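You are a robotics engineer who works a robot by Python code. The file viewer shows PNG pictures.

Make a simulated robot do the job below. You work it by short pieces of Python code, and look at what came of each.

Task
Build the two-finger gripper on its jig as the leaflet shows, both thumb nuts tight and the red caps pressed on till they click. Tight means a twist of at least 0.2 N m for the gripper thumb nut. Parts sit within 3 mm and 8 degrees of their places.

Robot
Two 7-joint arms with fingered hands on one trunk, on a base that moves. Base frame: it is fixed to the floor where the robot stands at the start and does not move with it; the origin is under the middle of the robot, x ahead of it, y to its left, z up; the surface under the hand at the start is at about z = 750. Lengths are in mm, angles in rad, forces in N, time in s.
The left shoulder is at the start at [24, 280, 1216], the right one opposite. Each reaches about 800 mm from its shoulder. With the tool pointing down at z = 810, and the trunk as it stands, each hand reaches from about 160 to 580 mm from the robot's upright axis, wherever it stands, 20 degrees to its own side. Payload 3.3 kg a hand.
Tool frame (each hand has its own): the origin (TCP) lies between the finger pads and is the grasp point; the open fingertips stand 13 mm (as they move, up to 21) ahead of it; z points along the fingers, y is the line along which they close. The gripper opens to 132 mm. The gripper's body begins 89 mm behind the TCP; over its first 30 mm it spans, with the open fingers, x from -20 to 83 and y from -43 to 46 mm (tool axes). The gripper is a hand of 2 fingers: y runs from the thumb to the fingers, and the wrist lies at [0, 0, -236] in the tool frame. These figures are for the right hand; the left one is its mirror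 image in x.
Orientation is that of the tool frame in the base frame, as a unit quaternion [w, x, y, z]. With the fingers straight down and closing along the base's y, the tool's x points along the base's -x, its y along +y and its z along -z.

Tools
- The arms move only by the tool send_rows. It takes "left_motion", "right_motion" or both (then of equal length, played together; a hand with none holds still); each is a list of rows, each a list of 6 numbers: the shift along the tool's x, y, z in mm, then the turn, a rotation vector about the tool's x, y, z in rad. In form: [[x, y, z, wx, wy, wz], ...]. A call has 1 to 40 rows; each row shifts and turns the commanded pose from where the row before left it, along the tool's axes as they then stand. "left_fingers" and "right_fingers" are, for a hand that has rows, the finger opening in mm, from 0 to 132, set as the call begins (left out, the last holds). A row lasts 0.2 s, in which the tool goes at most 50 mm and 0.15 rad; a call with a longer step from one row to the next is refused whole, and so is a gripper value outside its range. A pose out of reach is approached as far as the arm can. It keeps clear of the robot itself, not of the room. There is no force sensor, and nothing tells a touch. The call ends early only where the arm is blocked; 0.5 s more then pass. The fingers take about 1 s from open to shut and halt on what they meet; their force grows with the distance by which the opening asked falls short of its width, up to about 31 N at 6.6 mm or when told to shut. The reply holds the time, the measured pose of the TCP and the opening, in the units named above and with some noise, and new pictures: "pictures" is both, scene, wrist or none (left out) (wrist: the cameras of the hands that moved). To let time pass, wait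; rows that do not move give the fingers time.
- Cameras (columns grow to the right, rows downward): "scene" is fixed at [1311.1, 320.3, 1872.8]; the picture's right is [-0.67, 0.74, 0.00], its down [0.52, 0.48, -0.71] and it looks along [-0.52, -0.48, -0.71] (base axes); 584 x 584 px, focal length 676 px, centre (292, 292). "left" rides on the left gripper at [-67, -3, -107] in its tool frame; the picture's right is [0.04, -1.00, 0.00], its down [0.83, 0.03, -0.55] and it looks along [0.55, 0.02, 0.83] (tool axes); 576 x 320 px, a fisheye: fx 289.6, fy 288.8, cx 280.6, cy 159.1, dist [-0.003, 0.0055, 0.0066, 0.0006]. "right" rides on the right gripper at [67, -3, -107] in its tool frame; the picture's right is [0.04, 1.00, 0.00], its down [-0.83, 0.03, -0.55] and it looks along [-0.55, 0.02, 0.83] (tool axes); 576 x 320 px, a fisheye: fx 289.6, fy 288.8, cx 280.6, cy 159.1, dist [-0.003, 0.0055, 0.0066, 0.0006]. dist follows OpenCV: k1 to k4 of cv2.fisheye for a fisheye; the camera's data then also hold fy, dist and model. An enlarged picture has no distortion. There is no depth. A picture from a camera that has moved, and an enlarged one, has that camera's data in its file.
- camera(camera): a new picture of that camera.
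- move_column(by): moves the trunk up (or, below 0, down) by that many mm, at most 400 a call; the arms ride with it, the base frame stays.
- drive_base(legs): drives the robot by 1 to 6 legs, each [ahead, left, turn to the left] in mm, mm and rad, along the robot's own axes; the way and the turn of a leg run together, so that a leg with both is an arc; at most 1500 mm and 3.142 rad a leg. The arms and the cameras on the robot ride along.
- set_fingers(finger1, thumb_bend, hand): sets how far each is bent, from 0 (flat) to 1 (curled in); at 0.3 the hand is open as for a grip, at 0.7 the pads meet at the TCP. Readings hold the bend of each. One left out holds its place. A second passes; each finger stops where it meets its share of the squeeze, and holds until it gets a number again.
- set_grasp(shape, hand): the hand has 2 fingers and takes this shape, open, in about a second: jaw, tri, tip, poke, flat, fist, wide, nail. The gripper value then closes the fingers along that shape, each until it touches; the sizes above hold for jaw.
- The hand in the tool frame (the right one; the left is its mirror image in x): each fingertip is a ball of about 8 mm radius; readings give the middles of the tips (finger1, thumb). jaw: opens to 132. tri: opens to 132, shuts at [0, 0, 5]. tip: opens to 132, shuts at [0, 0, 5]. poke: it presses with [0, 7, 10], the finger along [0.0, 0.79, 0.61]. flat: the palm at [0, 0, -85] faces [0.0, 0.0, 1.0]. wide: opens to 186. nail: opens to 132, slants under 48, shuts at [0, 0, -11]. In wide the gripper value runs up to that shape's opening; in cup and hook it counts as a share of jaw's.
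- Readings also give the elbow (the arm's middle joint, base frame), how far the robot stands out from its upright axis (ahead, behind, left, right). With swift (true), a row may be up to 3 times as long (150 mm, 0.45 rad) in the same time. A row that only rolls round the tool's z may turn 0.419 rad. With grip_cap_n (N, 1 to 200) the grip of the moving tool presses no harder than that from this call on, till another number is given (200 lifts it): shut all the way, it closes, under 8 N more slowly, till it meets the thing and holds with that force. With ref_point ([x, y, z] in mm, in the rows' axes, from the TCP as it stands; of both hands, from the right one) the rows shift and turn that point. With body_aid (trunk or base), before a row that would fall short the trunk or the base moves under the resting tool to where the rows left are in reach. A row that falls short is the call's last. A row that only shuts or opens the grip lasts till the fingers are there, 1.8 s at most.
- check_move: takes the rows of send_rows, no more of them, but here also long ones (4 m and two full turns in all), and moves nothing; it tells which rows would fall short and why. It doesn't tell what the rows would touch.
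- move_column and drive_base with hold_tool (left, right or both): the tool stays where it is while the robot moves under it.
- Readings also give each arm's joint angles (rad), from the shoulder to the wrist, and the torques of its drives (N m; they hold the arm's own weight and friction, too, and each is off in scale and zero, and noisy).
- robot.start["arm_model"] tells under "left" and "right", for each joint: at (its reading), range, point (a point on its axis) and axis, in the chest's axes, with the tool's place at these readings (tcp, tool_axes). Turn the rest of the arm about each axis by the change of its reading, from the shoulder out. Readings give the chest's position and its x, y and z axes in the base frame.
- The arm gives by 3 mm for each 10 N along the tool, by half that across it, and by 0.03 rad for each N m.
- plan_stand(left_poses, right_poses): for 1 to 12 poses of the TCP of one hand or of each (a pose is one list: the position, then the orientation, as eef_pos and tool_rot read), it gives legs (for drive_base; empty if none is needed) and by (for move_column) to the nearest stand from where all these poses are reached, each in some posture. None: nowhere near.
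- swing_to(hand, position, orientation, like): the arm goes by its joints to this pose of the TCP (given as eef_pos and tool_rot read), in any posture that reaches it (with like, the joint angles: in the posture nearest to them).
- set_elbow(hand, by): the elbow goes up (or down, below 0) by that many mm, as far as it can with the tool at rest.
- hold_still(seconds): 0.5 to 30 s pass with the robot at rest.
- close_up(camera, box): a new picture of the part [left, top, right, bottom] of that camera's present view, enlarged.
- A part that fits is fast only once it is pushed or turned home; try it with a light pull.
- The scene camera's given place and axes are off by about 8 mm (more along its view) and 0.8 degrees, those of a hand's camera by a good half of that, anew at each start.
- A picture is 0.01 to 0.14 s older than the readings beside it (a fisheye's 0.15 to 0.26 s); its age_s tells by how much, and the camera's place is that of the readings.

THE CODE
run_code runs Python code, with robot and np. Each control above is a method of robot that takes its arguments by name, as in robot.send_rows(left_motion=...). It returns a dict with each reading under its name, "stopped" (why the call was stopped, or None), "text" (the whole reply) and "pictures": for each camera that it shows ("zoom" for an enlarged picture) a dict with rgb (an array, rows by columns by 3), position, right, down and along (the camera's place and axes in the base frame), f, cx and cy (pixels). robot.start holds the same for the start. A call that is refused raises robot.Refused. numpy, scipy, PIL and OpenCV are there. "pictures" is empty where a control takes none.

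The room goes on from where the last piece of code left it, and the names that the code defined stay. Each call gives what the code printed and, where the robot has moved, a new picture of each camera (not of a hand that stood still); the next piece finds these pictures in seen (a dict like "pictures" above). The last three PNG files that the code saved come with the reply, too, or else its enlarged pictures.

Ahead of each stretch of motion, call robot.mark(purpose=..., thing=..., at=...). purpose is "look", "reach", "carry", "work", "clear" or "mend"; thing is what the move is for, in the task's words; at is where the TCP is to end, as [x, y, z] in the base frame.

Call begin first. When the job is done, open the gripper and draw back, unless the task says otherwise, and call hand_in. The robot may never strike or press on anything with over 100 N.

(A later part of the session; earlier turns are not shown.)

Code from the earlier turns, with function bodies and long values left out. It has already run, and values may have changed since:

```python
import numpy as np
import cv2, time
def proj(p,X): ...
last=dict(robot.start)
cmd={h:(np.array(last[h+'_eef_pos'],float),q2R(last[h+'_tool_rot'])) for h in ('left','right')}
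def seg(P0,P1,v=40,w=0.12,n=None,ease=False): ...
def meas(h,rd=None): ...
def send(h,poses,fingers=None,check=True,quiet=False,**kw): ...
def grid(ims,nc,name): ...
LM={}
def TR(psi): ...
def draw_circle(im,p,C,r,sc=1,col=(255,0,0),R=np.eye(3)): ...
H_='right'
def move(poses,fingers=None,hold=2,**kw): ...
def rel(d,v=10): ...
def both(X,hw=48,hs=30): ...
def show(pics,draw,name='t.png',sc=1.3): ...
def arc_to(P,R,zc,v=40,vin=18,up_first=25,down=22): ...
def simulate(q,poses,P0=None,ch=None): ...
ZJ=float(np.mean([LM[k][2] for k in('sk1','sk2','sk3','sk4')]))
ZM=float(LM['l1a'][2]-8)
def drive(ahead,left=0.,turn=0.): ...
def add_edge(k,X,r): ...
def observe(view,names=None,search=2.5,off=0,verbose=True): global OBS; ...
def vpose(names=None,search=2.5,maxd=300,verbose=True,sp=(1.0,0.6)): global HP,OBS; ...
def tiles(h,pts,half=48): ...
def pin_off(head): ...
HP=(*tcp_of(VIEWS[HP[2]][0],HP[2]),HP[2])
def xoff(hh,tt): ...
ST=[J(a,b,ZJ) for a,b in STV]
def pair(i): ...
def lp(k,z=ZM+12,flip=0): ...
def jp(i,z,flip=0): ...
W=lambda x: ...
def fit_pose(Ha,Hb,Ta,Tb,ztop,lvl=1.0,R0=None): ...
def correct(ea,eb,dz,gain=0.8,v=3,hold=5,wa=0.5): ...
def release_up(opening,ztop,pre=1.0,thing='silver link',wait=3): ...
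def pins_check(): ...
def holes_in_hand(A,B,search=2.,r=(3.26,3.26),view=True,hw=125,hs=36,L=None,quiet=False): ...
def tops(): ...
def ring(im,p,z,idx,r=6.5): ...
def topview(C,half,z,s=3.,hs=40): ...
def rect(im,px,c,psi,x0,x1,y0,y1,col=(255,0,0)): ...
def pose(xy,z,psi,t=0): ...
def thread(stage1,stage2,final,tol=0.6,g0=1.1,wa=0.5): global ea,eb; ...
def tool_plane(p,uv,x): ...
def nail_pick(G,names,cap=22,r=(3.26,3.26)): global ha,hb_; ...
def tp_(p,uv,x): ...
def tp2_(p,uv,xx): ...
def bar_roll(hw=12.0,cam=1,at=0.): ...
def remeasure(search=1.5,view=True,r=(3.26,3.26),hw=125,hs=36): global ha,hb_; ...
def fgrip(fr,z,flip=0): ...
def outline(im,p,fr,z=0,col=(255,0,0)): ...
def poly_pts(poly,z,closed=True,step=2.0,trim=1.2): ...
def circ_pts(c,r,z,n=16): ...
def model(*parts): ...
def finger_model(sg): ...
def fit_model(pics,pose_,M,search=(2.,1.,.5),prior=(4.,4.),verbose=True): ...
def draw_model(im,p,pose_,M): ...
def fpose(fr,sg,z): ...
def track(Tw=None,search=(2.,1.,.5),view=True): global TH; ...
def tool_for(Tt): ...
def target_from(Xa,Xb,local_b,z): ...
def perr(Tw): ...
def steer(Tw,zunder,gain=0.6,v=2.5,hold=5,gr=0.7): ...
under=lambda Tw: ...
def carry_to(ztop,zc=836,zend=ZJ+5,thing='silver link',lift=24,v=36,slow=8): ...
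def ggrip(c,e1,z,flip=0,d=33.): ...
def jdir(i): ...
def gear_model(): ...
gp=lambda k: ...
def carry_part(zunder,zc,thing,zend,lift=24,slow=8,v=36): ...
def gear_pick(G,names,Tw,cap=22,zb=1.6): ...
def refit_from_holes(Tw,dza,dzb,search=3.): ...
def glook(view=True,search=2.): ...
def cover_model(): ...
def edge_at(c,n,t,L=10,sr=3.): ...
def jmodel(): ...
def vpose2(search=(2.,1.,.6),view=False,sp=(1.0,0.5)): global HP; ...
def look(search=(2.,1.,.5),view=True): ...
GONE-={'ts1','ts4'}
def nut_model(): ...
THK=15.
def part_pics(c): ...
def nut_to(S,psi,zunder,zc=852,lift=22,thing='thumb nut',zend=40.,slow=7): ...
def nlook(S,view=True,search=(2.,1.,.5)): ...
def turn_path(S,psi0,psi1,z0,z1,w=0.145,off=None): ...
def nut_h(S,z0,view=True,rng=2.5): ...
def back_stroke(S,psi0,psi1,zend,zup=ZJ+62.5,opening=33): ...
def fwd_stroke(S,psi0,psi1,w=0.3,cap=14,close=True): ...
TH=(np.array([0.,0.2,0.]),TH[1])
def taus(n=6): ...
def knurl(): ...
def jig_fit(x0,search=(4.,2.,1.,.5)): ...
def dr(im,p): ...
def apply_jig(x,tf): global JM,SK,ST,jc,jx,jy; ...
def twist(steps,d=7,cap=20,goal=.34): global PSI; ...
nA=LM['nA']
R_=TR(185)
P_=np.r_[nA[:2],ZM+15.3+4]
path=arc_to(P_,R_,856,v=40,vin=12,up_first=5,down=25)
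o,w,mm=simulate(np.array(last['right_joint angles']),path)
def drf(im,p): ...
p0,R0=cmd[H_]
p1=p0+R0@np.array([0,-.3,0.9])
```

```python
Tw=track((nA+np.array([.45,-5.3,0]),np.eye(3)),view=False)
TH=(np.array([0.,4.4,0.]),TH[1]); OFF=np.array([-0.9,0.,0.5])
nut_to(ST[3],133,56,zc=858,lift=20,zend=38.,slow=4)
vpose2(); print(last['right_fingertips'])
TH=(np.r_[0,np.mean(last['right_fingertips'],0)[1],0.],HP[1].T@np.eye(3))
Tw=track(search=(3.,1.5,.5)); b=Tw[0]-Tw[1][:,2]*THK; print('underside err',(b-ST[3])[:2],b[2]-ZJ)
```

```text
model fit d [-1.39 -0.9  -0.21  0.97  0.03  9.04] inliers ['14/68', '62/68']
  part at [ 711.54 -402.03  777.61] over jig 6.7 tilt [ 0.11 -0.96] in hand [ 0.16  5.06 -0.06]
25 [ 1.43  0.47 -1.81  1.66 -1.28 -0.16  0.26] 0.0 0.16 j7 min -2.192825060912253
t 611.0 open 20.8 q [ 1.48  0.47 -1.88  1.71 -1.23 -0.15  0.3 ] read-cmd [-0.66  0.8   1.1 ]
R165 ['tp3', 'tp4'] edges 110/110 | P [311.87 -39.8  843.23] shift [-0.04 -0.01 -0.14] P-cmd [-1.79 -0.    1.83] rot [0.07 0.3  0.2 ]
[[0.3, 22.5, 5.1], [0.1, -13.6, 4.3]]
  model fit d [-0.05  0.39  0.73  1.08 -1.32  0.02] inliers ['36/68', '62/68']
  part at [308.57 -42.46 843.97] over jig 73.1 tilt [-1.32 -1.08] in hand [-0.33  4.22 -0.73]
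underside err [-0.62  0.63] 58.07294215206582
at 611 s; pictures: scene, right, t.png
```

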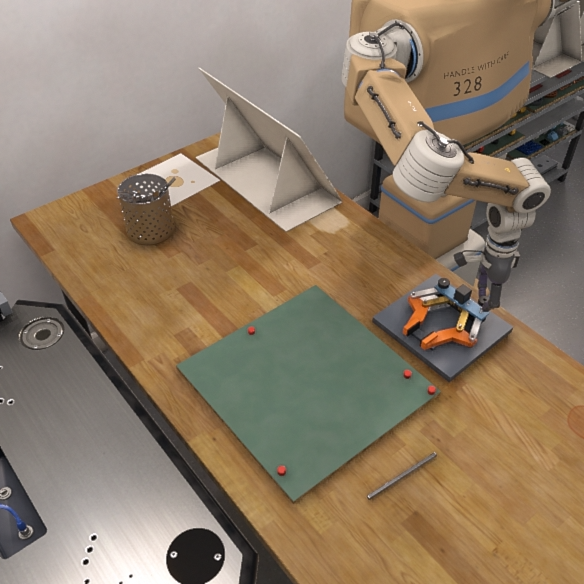

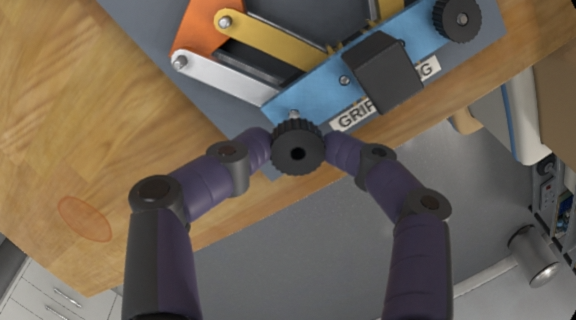

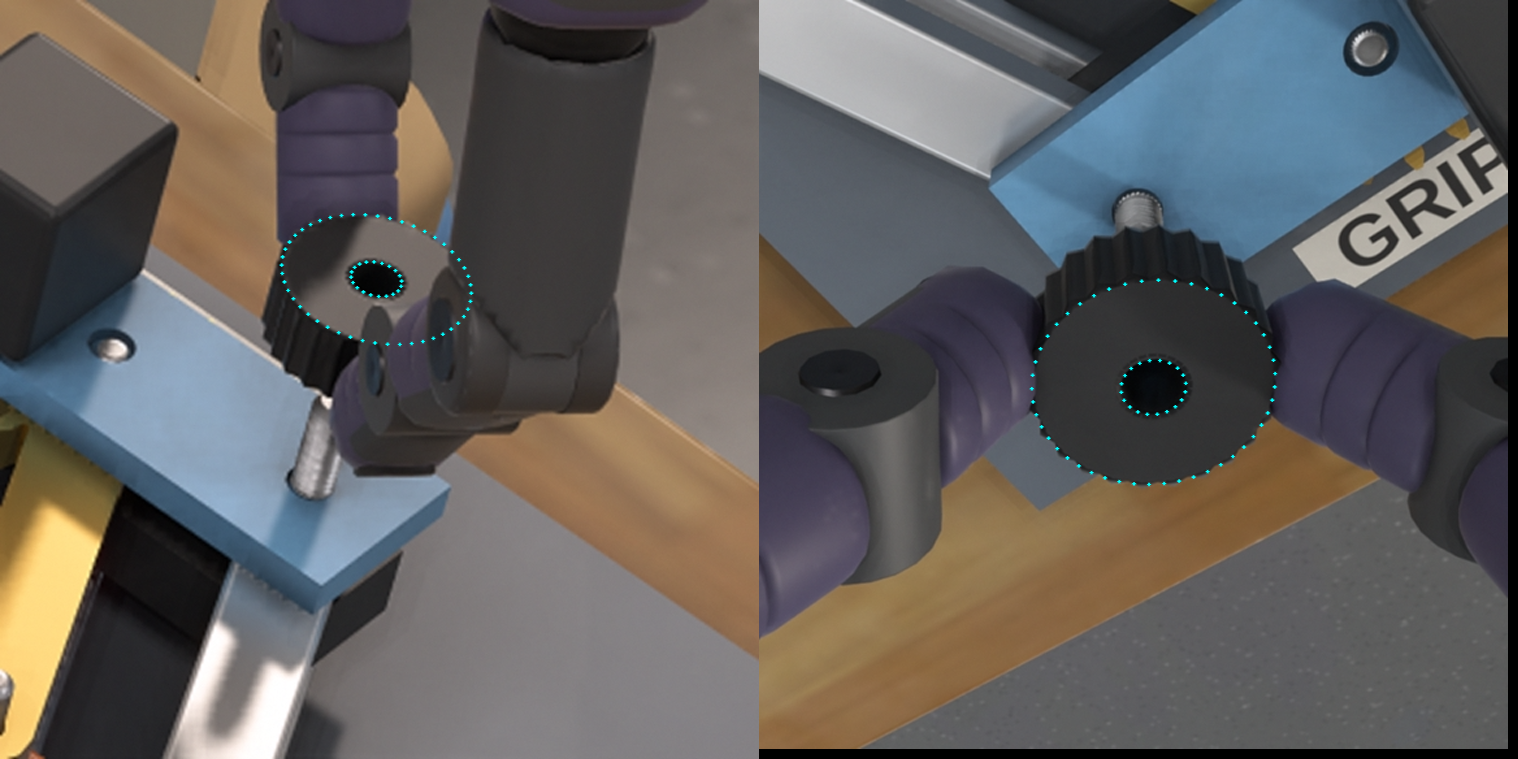

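```python
move(rel([.55,-.35,-6.6],v=2.2),hold=4)
Tw,e=nlook(ST[3])
```

```text
t 612.7 open 20.8 q [ 1.46  0.47 -1.89  1.7  -1.21 -0.16  0.29] read-cmd [-1.11 -0.75  0.8 ]
R166 ['tp3', 'tp4'] edges 96/96 | P [312.69 -40.39 836.14] shift [-0.01  0.1  -0.32] P-cmd [-1.51 -0.24  1.34] rot [0.04 0.29 0.19]
  model fit d [ 0.08 -0.04  0.11 -0.02  0.16 -3.08] inliers ['43/68', '61/68']
  part at [309.48 -43.08 836.99] over jig 66.1 tilt [-1.23 -0.96] in hand [-0.24  4.19 -0.84]
  underside err [ 0.27 -0.03] over jig 51.1 open 20.8 tau7 -0.01
at 613 s; pictures: scene, right, t.png
```

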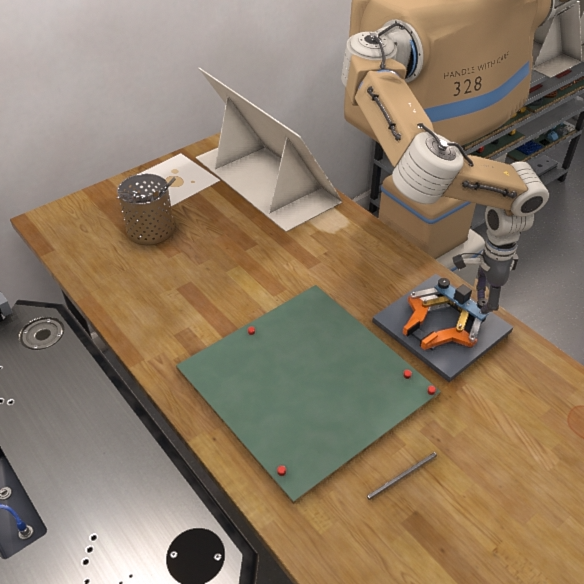

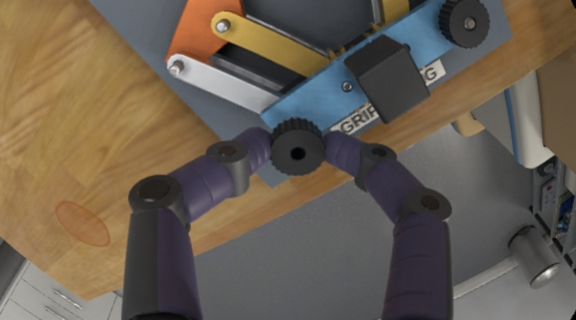

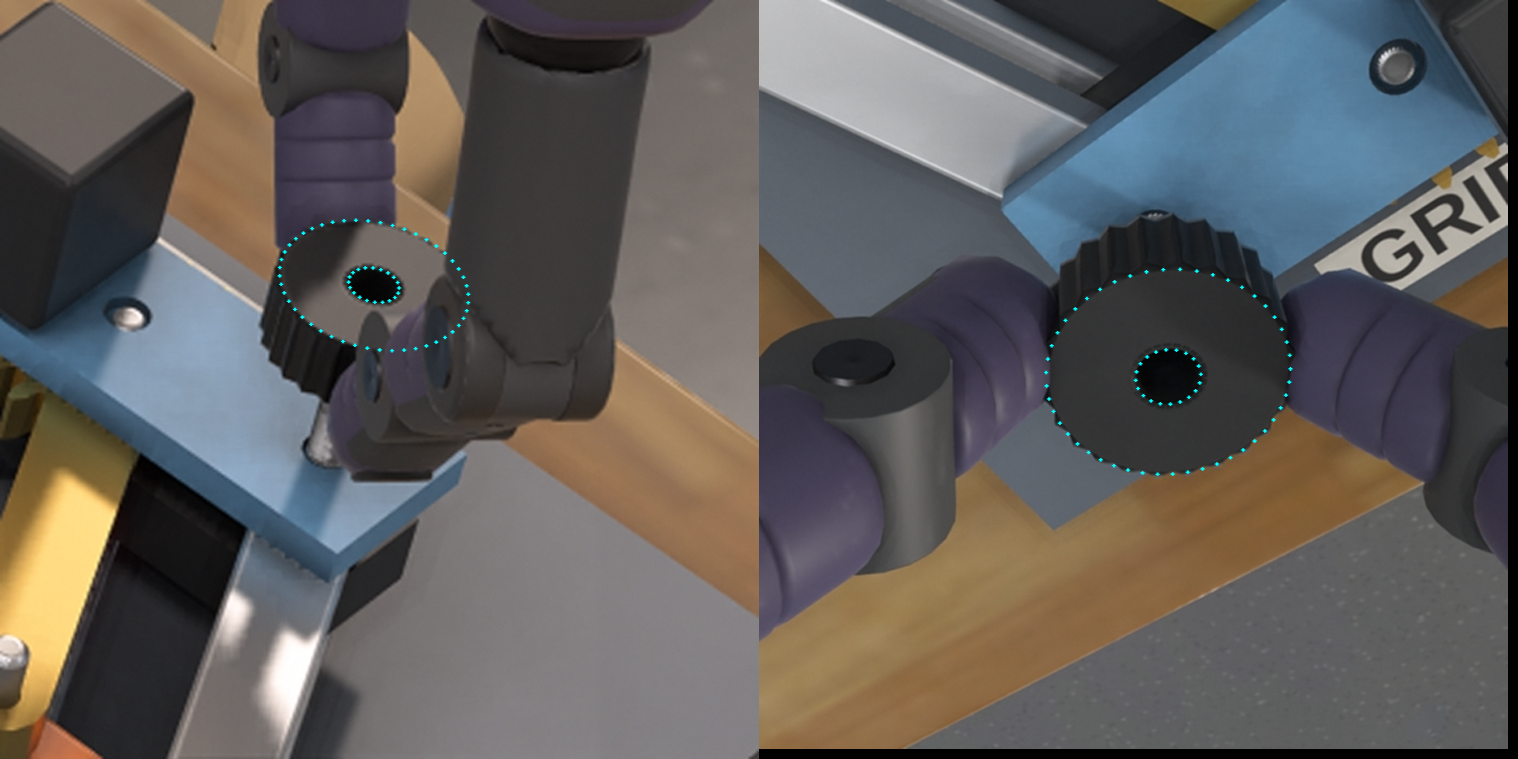

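```python
GONE.add('ts4')
move(rel([-.1,.1,-8.],v=1.6),hold=3)
Tw,e=nlook(ST[3]); print(last['right_fingertips'],last['right_joint torques'])
```

```text
t 614.6 open 18.9 q [ 1.44  0.46 -1.89  1.68 -1.2  -0.17  0.28] read-cmd [-1.81 -1.45  0.4 ]
R167 ['tp3', 'tp4'] edges 90/96 | P [311.71 -40.93 828.09] shift [-0.04  0.08 -0.36] P-cmd [-2.4  -0.88  1.29] rot [0.03 0.27 0.19]
  model fit d [ 0.59  0.33  0.64  0.41 -0.27  1.11] inliers ['33/68', '55/68']
  part at [309.08 -43.3  829.57] over jig 58.7 tilt [-1.49 -1.39] in hand [-0.08  3.54 -1.48]
  underside err [-0.07 -0.13] over jig 43.7 open 18.9 tau7 -0.02
[[-0.1, 18.7, 5.5], [0.1, -12.1, 4.0]] [14.02, 0.12, 5.36, 1.31, -0.09, -0.17, -0.02]
at 615 s; pictures: scene, right, t.png
```

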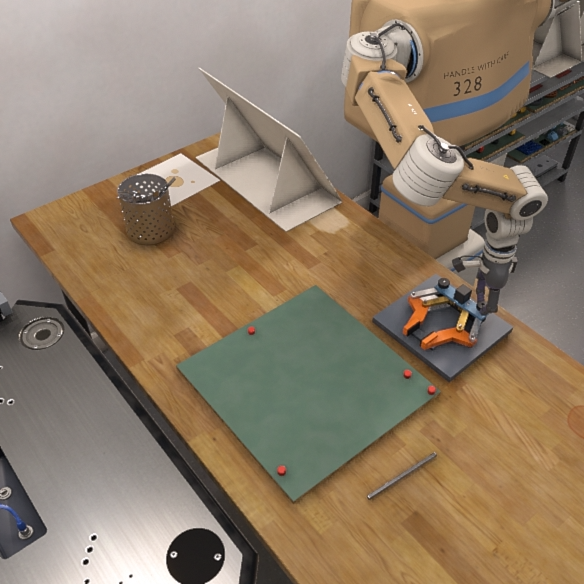

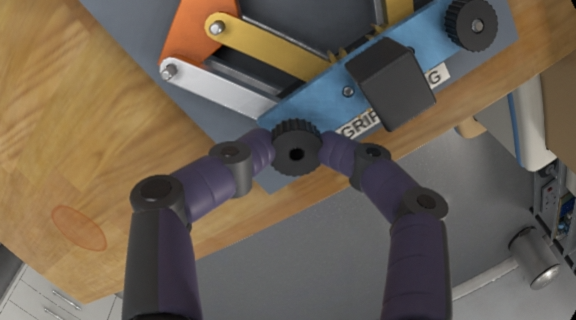

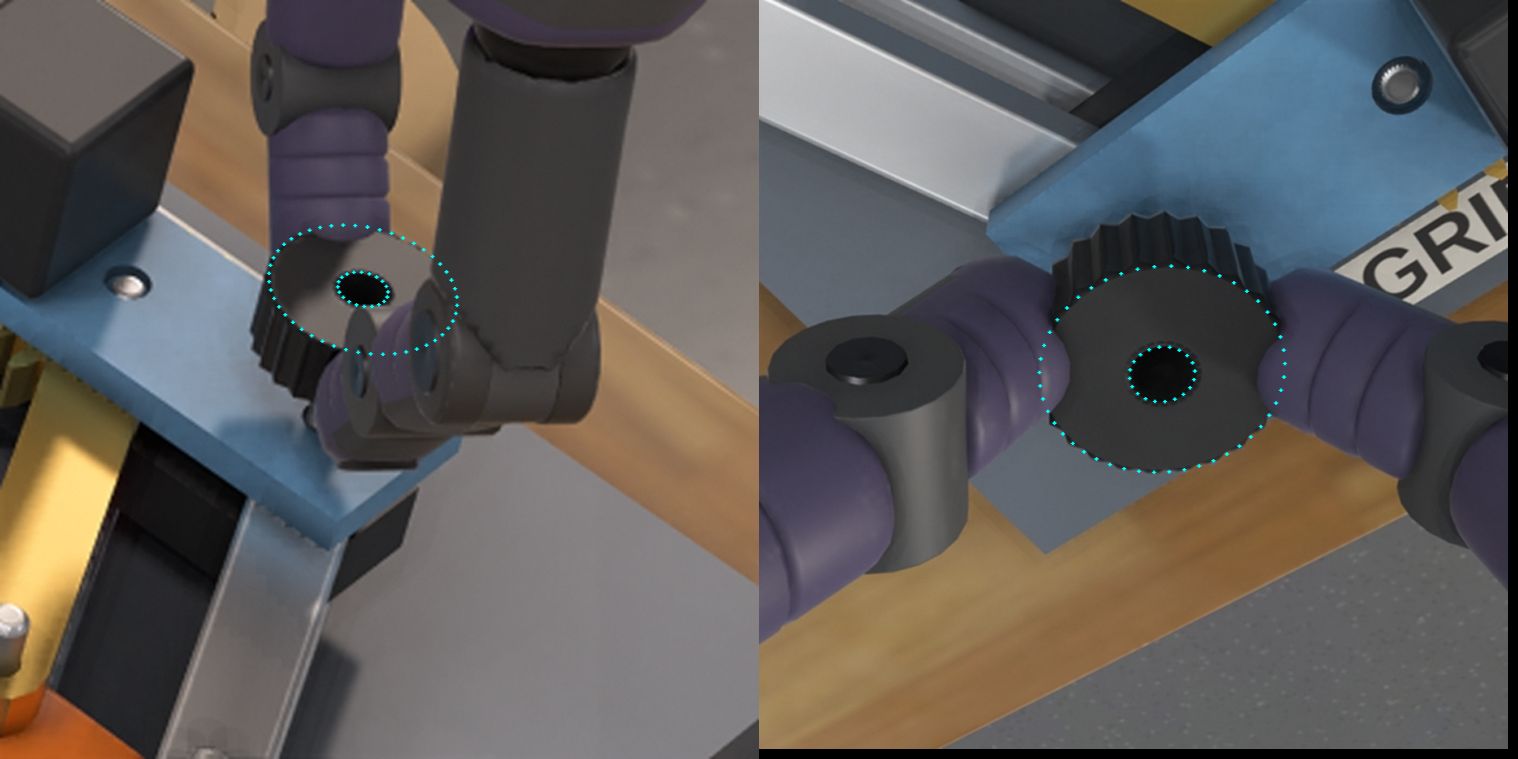

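```python
OFF=np.array([-1.7,-.3,1.0]); TH=(np.array([0.,3.5,0.]),TH[1]); z0=cmd[H_][0][2]
path=turn_path(ST[3],133,-18,z0,z0-3.0)
print(cmd[H_][0],path[0][0]); o,w,mm=simulate(np.array(last['right_joint angles']),path); print(o[-1],w,mm)
robot.mark(purpose='work',thing='thumb nut',at=[float(x) for x in path[-1][0]])
move(path,hold=0); PSI=-18
print(last['right_fingertips'],last['right_joint torques'],last["right joints allow a turn about the tool's z of"])
zt=nut_h(ST[3],ZJ+55.5,rng=3.5)
```

```text
[314.11 -40.05 826.8 ] [314.1  -40.49 826.64]
[ 1.22  0.49 -1.55  1.62 -1.43 -0.33  2.82] 1.707196294965025e-12 0.036226084947038384
t 618.8 open 18.6 q [ 1.34  0.48 -1.73  1.69 -1.32 -0.25  2.91] read-cmd [-0.06 -1.47  1.5 ]
[[-0.1, 18.7, 5.5], [0.4, -12.5, 2.4]] [12.94, 0.49, 5.02, 2.35, -0.51, 0.06, -0.03] [0.175, -6.109]
nut top over jig 54.55
at 619 s; pictures: scene, right, t.png
```

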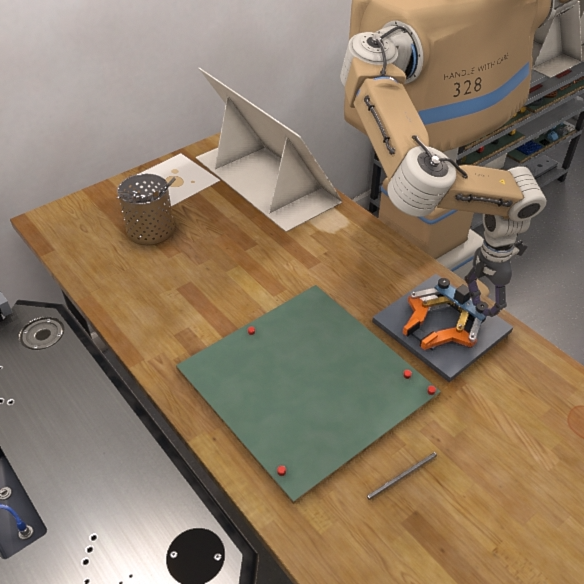

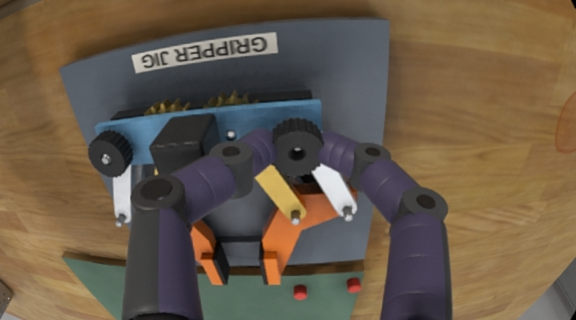

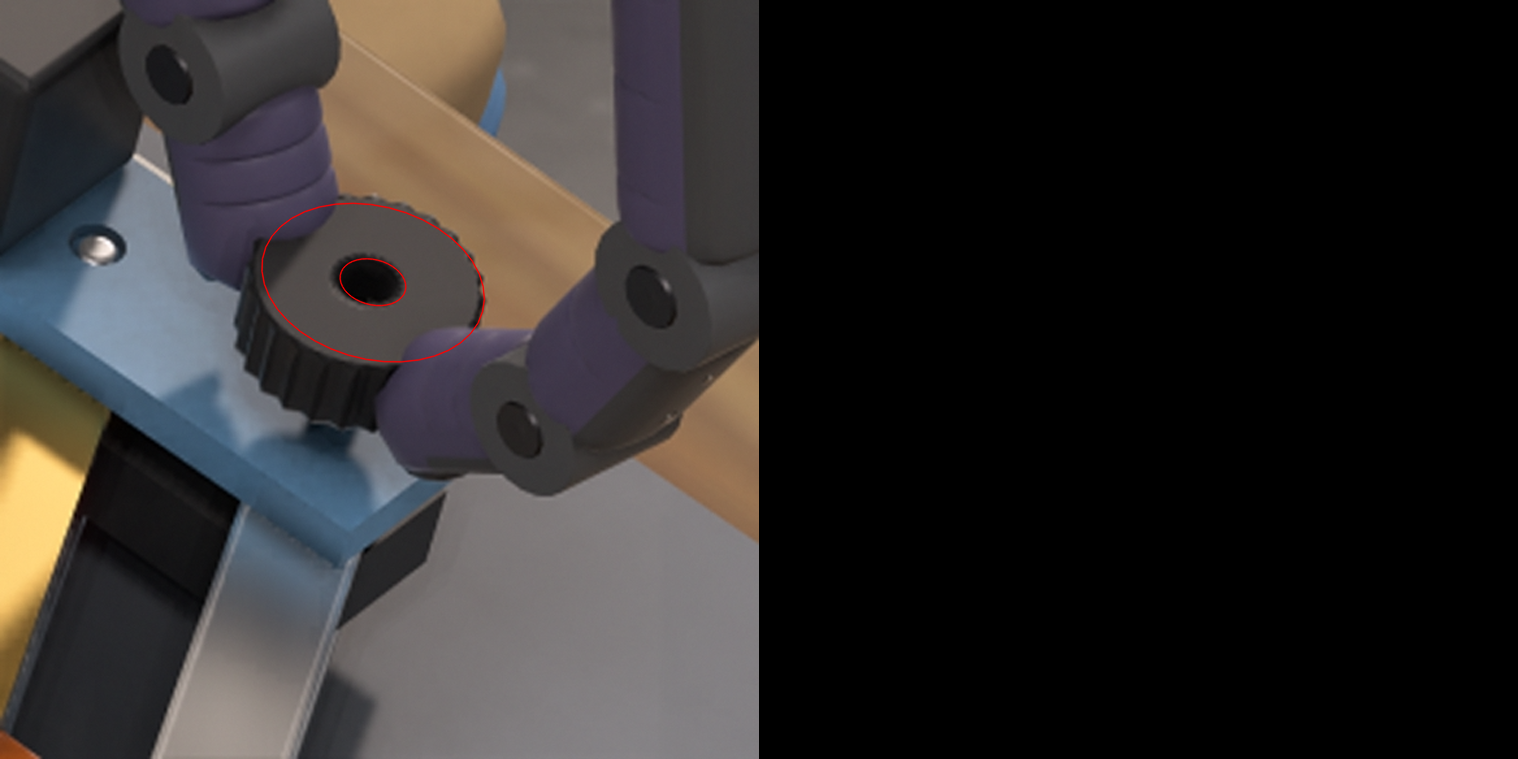

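```python
p0,R0=cmd[H_]; OFF=np.array([-1.5,-.3,1.0]); TH=(np.array([0.,.3,0.]),TH[1])
xy=ST[3][:2]-OFF[:2]; zend=ZJ+53.2-OFF[2]
robot.mark(purpose='reach',thing='thumb nut',at=[float(xy[0]),float(xy[1]),float(zend)])
p1=p0+R0@np.array([0,2.,-1.]); move([(p1,R0)],hold=0)
zu=ZJ+60-OFF[2]; d=np.degrees
path=[(np.r_[xy+(R0@[0,.8,0])[:2],p0[2]+3],R0),(np.r_[xy,zu-1],TR(-18+d(.05))),(np.r_[xy,zu],TR(-18+d(.19)))]
a0=-18+d(.19); a1=136-d(.25); n=int(np.ceil(np.radians(a1-a0)/.36))
path+=[(np.r_[xy,zu],TR(a0+(a1-a0)*(i+1)/n)) for i in range(n)]
path+=[(np.r_[xy,zu+(zend-zu)*.4],TR(a1+d(.145))),(np.r_[xy,zu+(zend-zu)*.8],TR(a1+d(.22))),(np.r_[xy,zend],TR(136))]
move(path,fingers=30,hold=3); PSI=136
vpose2(); Tw=track((np.r_[ST[3][:2],ZJ+53.7],np.eye(3)),search=(2.,1.,.5)); print(last['right_fingertips'])
```

```text
t 619.2 open 18.6 q [ 1.34  0.48 -1.73  1.68 -1.32 -0.25  2.9 ] read-cmd [-1.07 -1.67 -0.  ]
t 622.5 open 29.4 q [ 1.58  0.4  -2.12  1.72 -1.02 -0.09  0.32] read-cmd [-0.64 -0.2  -0.6 ]
R168 ['tp3'] edges 85/87 | P [309.94 -42.84 824.04] shift [-0.04 -0.16  0.66] P-cmd [-1.1  -0.34  0.94] rot [-0.17  0.06  0.03]
  model fit d [-0.03  0.15 -0.64  0.1   0.33 -5.18] inliers ['46/68', '49/68']
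  part at [309.5  -42.65 823.96] over jig 53.1 tilt [ 0.33 -0.12] in hand [-0.45  0.16  0.08]
[[0.5, 22.5, 5.6], [-0.5, -23.0, 3.8]]
at 623 s; pictures: scene, right, t.png
```

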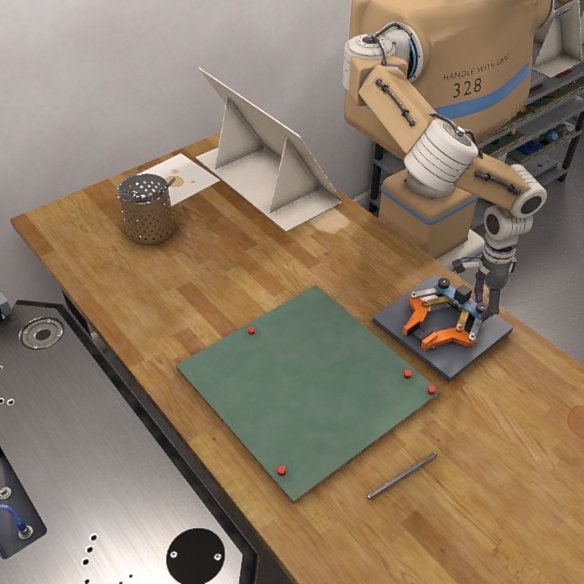

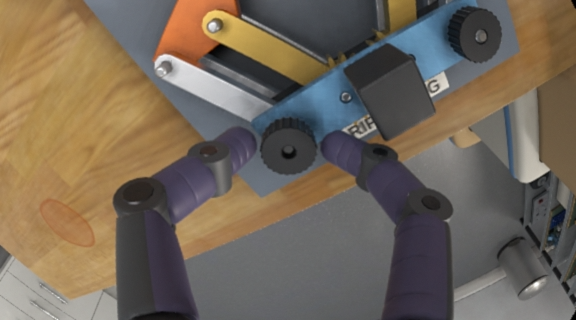

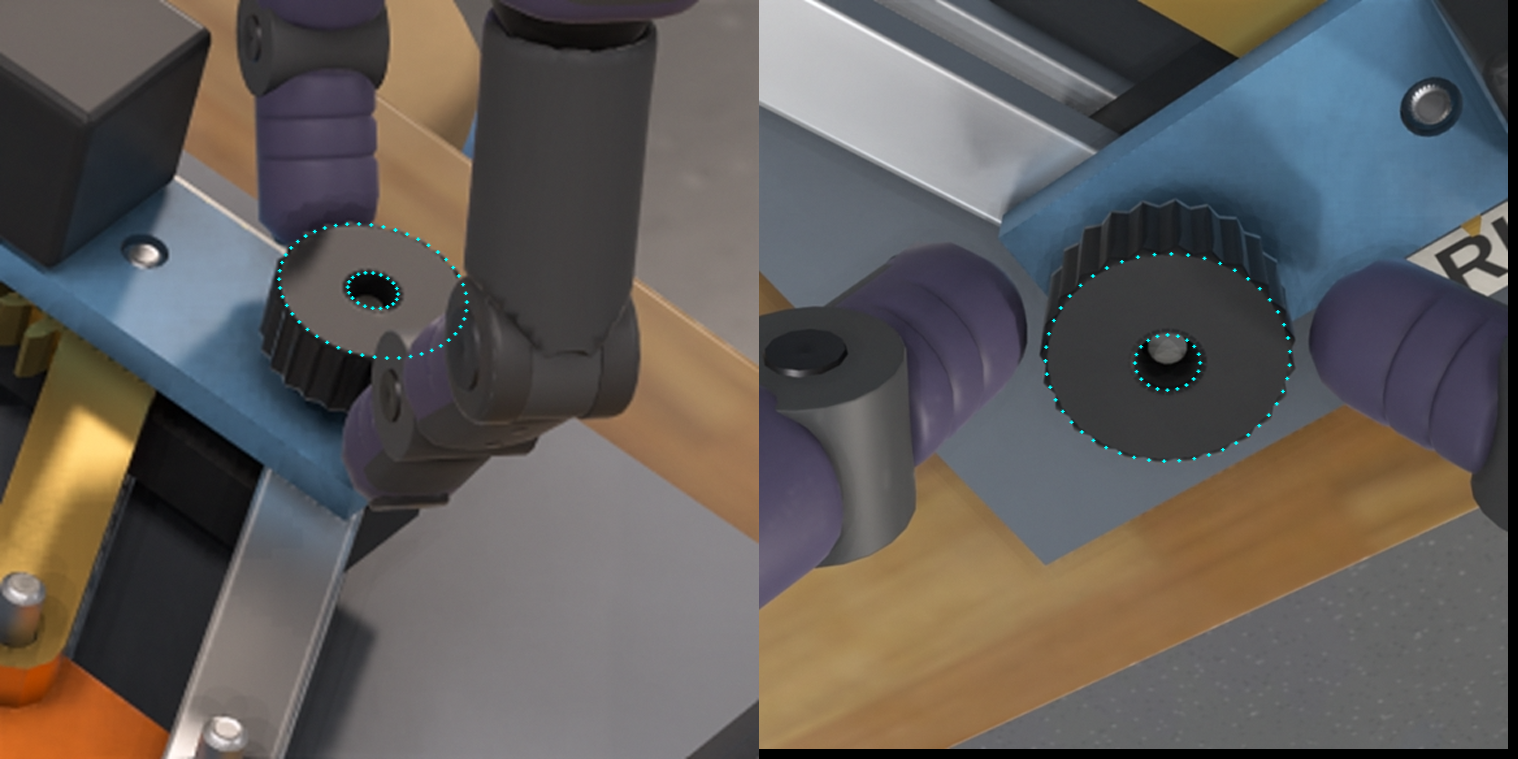

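```python
XY=(cmd[H_][0]+cmd[H_][1]@np.array([-.25,0,0]))[:2]
def roll(p,a,b,w=.36):
    n=int(np.ceil(abs(np.radians(a-b))/w)); s=np.r_[.5,np.ones(n-1),.5].cumsum()/n
    return [(p,TR(a+(b-a)*k)) for k in s]
def cycle(z,back=True,cap=12,a=136,b=26):
    global PSI
    p=np.r_[XY,z]
    if back:
        robot.mark(purpose='reach',thing='thumb nut',at=[float(x) for x in p])
        send(H_,[(p,TR(PSI))]+roll(p,PSI,a),fingers=30,quiet=True,check=False)
    robot.mark(purpose='work',thing='thumb nut',at=[float(x) for x in p])
    send(H_,[(p,TR(a))],fingers=0,quiet=True,check=False,grip_cap_n=cap); t0=last['time_s']
    send(H_,roll(p,a,b),quiet=True,check=False); PSI=b
    print('t',t0,last['time_s'],'tips',last['right_fingertips'],'tau',last['right_joint torques'][4:],'read-cmd',meas(H_)[0]-p)
zt=ZJ+53.05
cycle(zt-.7-OFF[2],back=False); zt=nut_h(ST[3],zt-.3,view=False,rng=1.)
cycle(zt-.7-OFF[2]); zt=nut_h(ST[3],zt-.3,view=True,rng=1.)
```

```text
t 623.8 625.6 tips [[0.7, 18.0, 5.3], [0.1, -18.0, 4.0]] tau [-0.52, -0.31, 0.06] read-cmd [-1.16 -0.57 -0.15]
nut top over jig 52.70
t 629.2 631.0 tips [[-0.4, 18.5, 5.0], [-0.4, -18.0, 3.9]] tau [-0.89, -0.47, -0.03] read-cmd [-1.76 -1.77 -0.4 ]
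nut top over jig 52.45
at 631 s; pictures: scene, right, t.png
```

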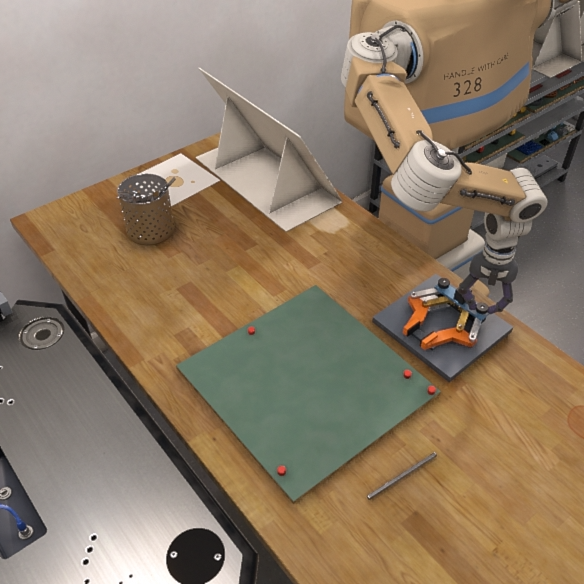

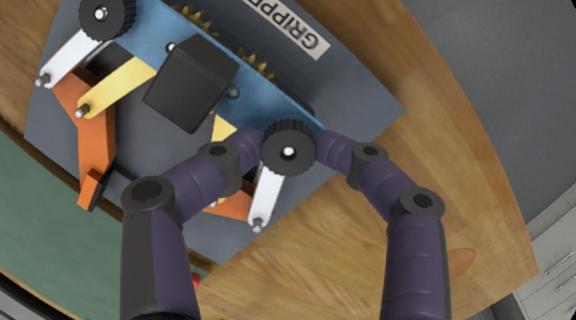

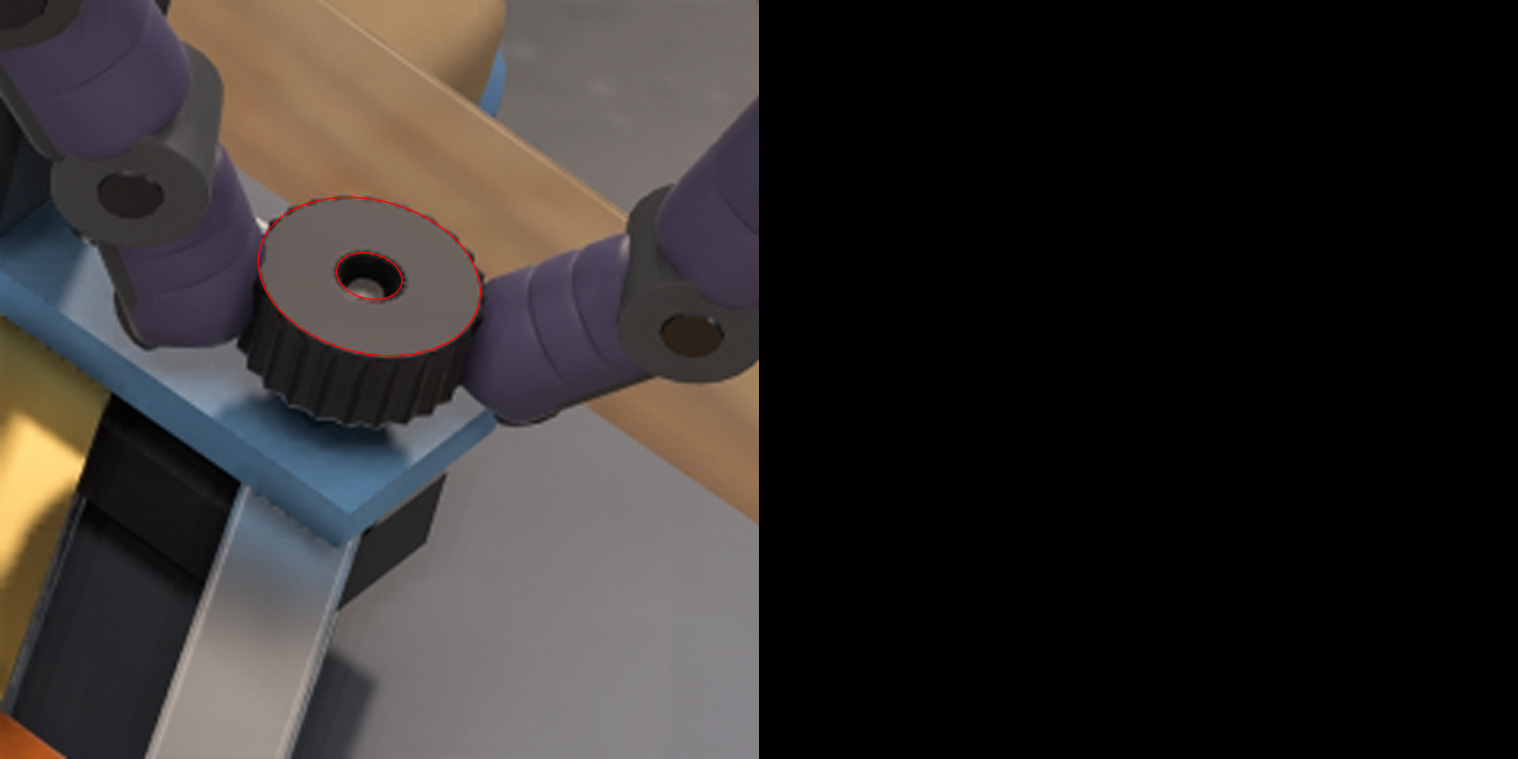

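```python
XY=XY+[-.35,-.45]
for k in range(11):
    cycle(max(zt-.8,ZJ+49.2)-OFF[2]); zp=zt; zt=nut_h(ST[3],zt-.3,view=False,rng=.6); t=last['right_joint torques']
    if zt<ZJ+49.25 or abs(t[6])>.13 or np.hypot(t[4],t[5])>1.6 or zp-zt<.1: break
zt=nut_h(ST[3],zt,view=True,rng=.6)
```

```text
t 634.6 636.4 tips [[-0.2, 18.1, 5.1], [0.7, -18.9, 3.4]] tau [-0.91, -0.52, 0.03] read-cmd [-1.51 -1.12 -0.85]
nut top over jig 52.15
t 640.1 641.9 tips [[-0.1, 18.0, 4.9], [0.2, -18.2, 3.8]] tau [-0.19, 0.27, 0.04] read-cmd [ 0.09 -1.52  0.35]
nut top over jig 51.75
t 645.8 647.5 tips [[0.1, 17.9, 5.9], [-0.4, -17.6, 3.5]] tau [-1.13, -0.22, -0.01] read-cmd [-0.91  0.48 -2.15]
nut top over jig 51.60
t 651.5 653.3 tips [[0.5, 19.0, 4.9], [0.1, -17.5, 4.2]] tau [-0.97, -0.1, 0.1] read-cmd [-0.01 -1.22 -1.3 ]
nut top over jig 51.35
t 657.1 658.9 tips [[-0.9, 17.9, 5.2], [-0.2, -17.7, 4.1]] tau [-0.99, -0.41, 0.0] read-cmd [ 0.19 -1.82 -0.05]
nut top over jig 50.70
t 662.4 664.3 tips [[-0.1, 18.0, 5.4], [-0.1, -19.0, 3.6]] tau [-0.88, -0.78, 0.09] read-cmd [-1.91 -1.32 -0.4 ]
nut top over jig 50.65
nut top over jig 50.65
at 664 s; pictures: scene, t.png
```

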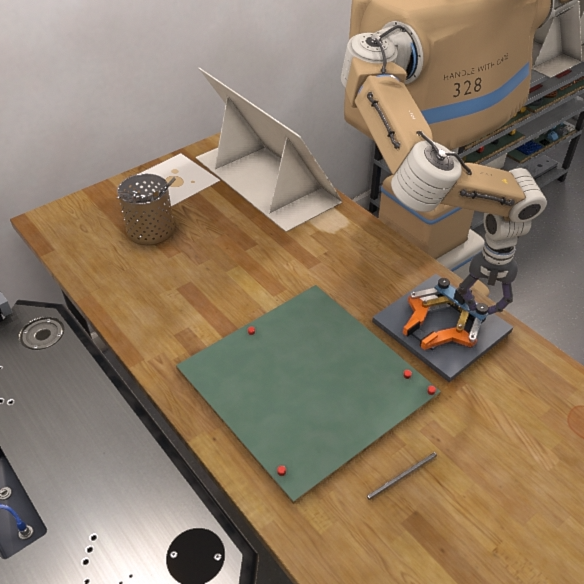

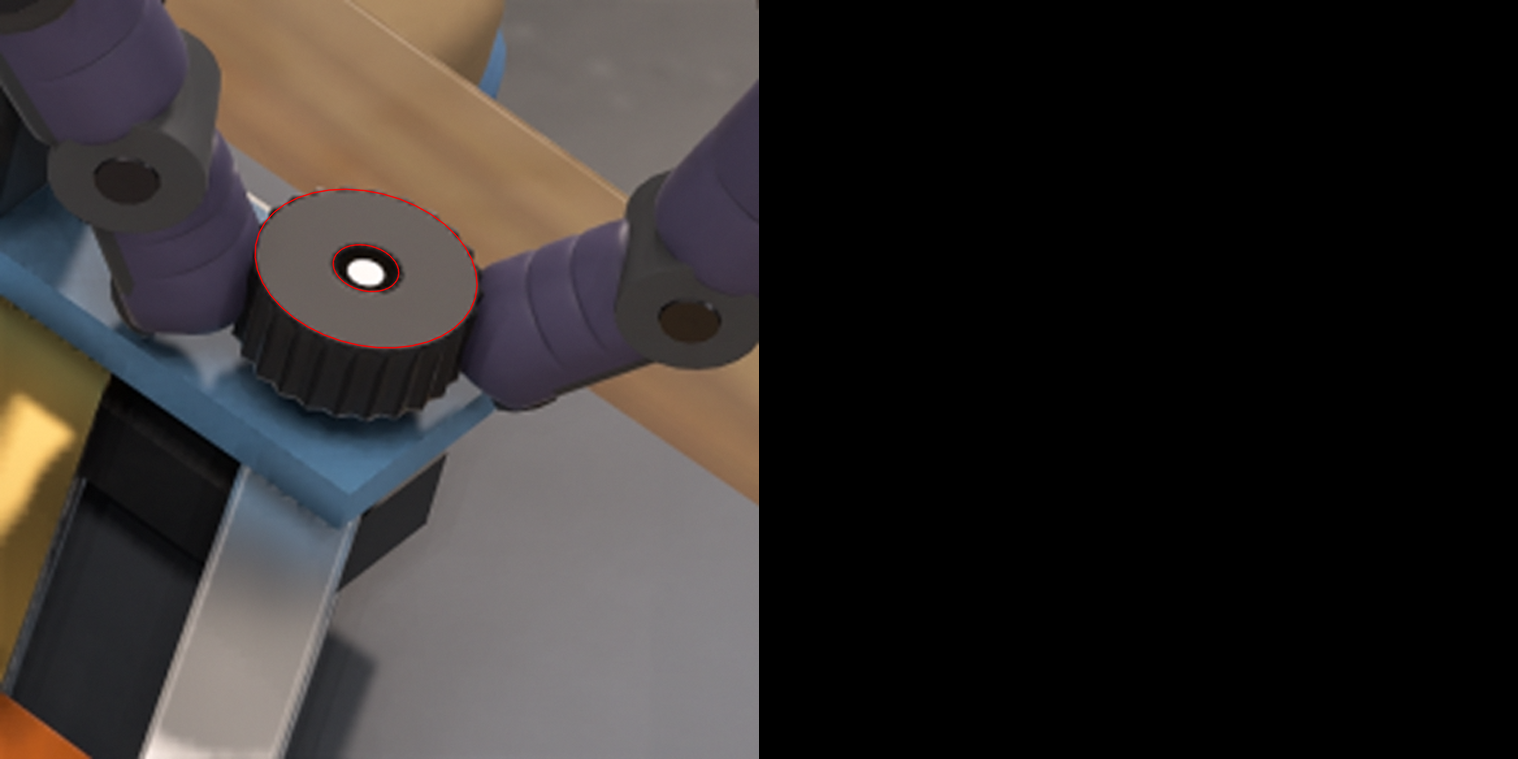

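```python
zt=ZJ+50.62
for k in range(5):
    cycle(max(zt-.8,ZJ+49.2)-OFF[2]); zt-=.305; t=last['right_joint torques']
    if abs(t[6])>.14 or np.hypot(t[4],t[5])>1.7: break
print('predicted',zt-ZJ); nut_h(ST[3],zt,view=True,rng=.8)
```

```text
t 668.1 669.9 tips [[-0.4, 18.2, 4.8], [0.7, -18.6, 3.8]] tau [-1.14, 0.21, -0.02] read-cmd [-0.21 -0.32 -1.42]
t 673.5 675.3 tips [[-0.4, 16.4, 4.8], [0.6, -16.8, 4.5]] tau [-1.2, 0.2, 0.01] read-cmd [-0.71 -0.82 -0.82]
t 679.3 681.1 tips [[0.1, 17.9, 4.9], [-0.2, -17.3, 4.7]] tau [-1.06, -0.28, 0.05] read-cmd [-0.91 -0.92 -0.41]
t 684.9 686.8 tips [[0.3, 14.8, 4.9], [0.3, -15.1, 4.0]] tau [-0.28, 0.58, -0.04] read-cmd [-1.01 -1.22 -0.5 ]
t 690.6 692.4 tips [[0.6, 15.3, 4.6], [0.3, -17.8, 4.0]] tau [-0.97, -0.14, 0.0] read-cmd [-1.61 -1.12 -0.6 ]
predicted 49.095000000000255
nut top over jig 49.10
at 692 s; pictures: scene, t.png
```

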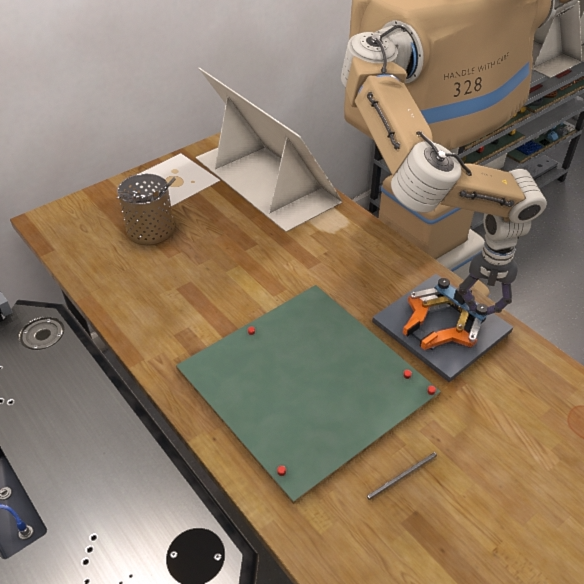

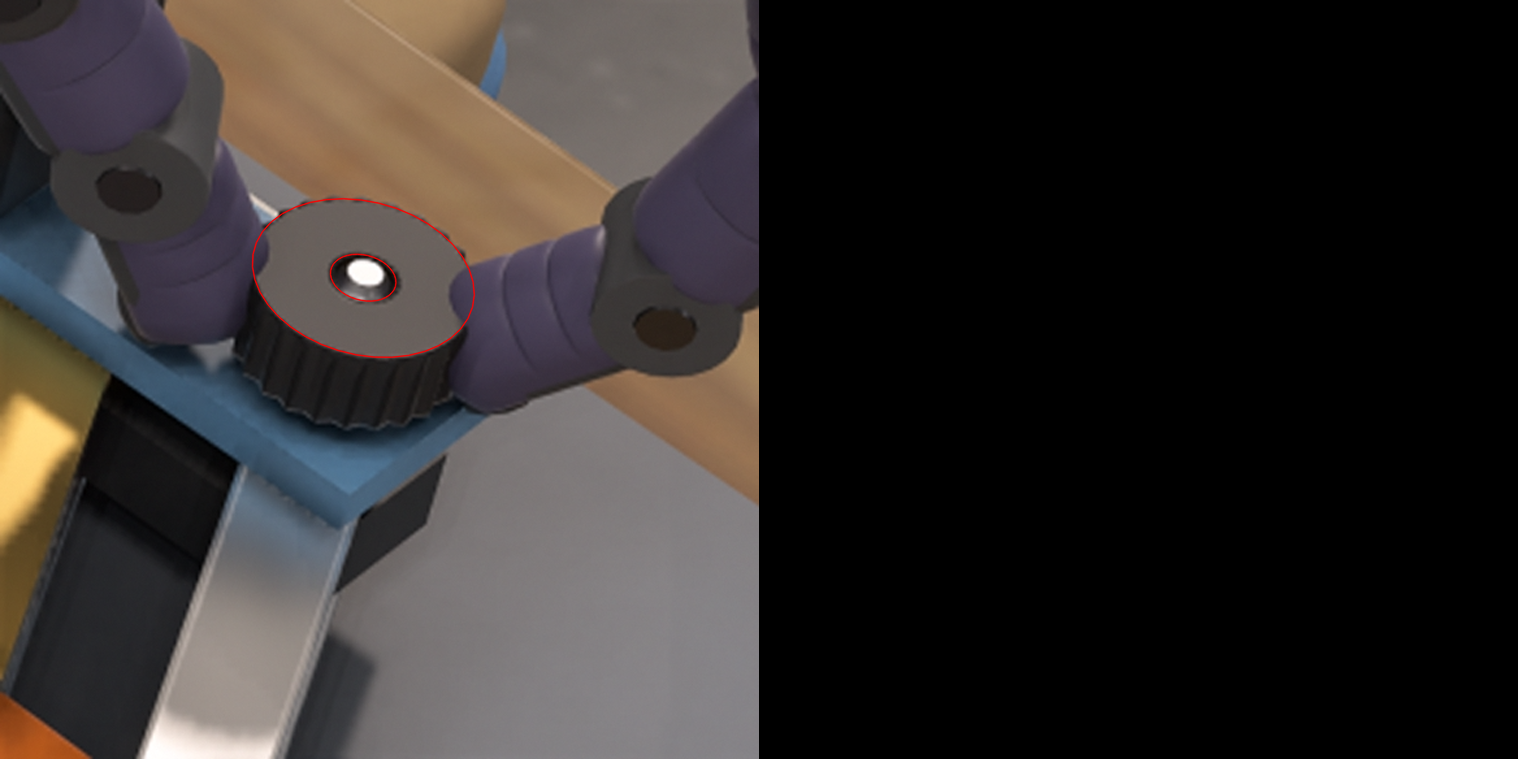

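```python
p=np.r_[XY,ZJ+49.0-OFF[2]]
robot.mark(purpose='reach',thing='thumb nut',at=[float(x) for x in p])
send(H_,[(p,TR(PSI))]+roll(p,PSI,136),fingers=30,quiet=True,check=False); PSI=136
print('free',last['right_joint torques'][4:])
robot.mark(purpose='work',thing='thumb nut',at=[float(x) for x in p])
send(H_,[(p,TR(136))],fingers=0,quiet=True,check=False,grip_cap_n=17); KN=[knurl()]
print('gripped',last['right_joint torques'][4:],last['right_fingertips'])
for b,sh in((86,-.4),(56,-.8),(26,-1.1)):
    p1=p+[sh,0,0]; send(H_,seg(cmd[H_],(p1,TR(b)),w=.147),quiet=True,check=False); PSI=b; t=last['right_joint torques']; KN.append(knurl())
    print(b,last['time_s'],t[4:],last['right_fingertips'])
    if np.hypot(t[4],t[5])>1.5: break
grid(KN,2,'t.png')
```

```text
free [-0.09, -0.07, -0.03]
gripped [0.32, -0.01, 0.02] [[0.7, 18.3, 4.0], [0.4, -18.9, 4.1]]
86 698.2 [0.08, -0.01, 0.02] [[0.7, 18.3, 4.0], [0.6, -17.6, 3.9]]
56 699.4 [-0.16, -0.17, 0.06] [[0.7, 18.3, 4.0], [0.6, -17.6, 3.9]]
26 700.5 [-0.91, 0.0, 0.14] [[0.7, 18.3, 4.0], [0.6, -17.6, 3.9]]
at 700 s; pictures: scene, t.png
```

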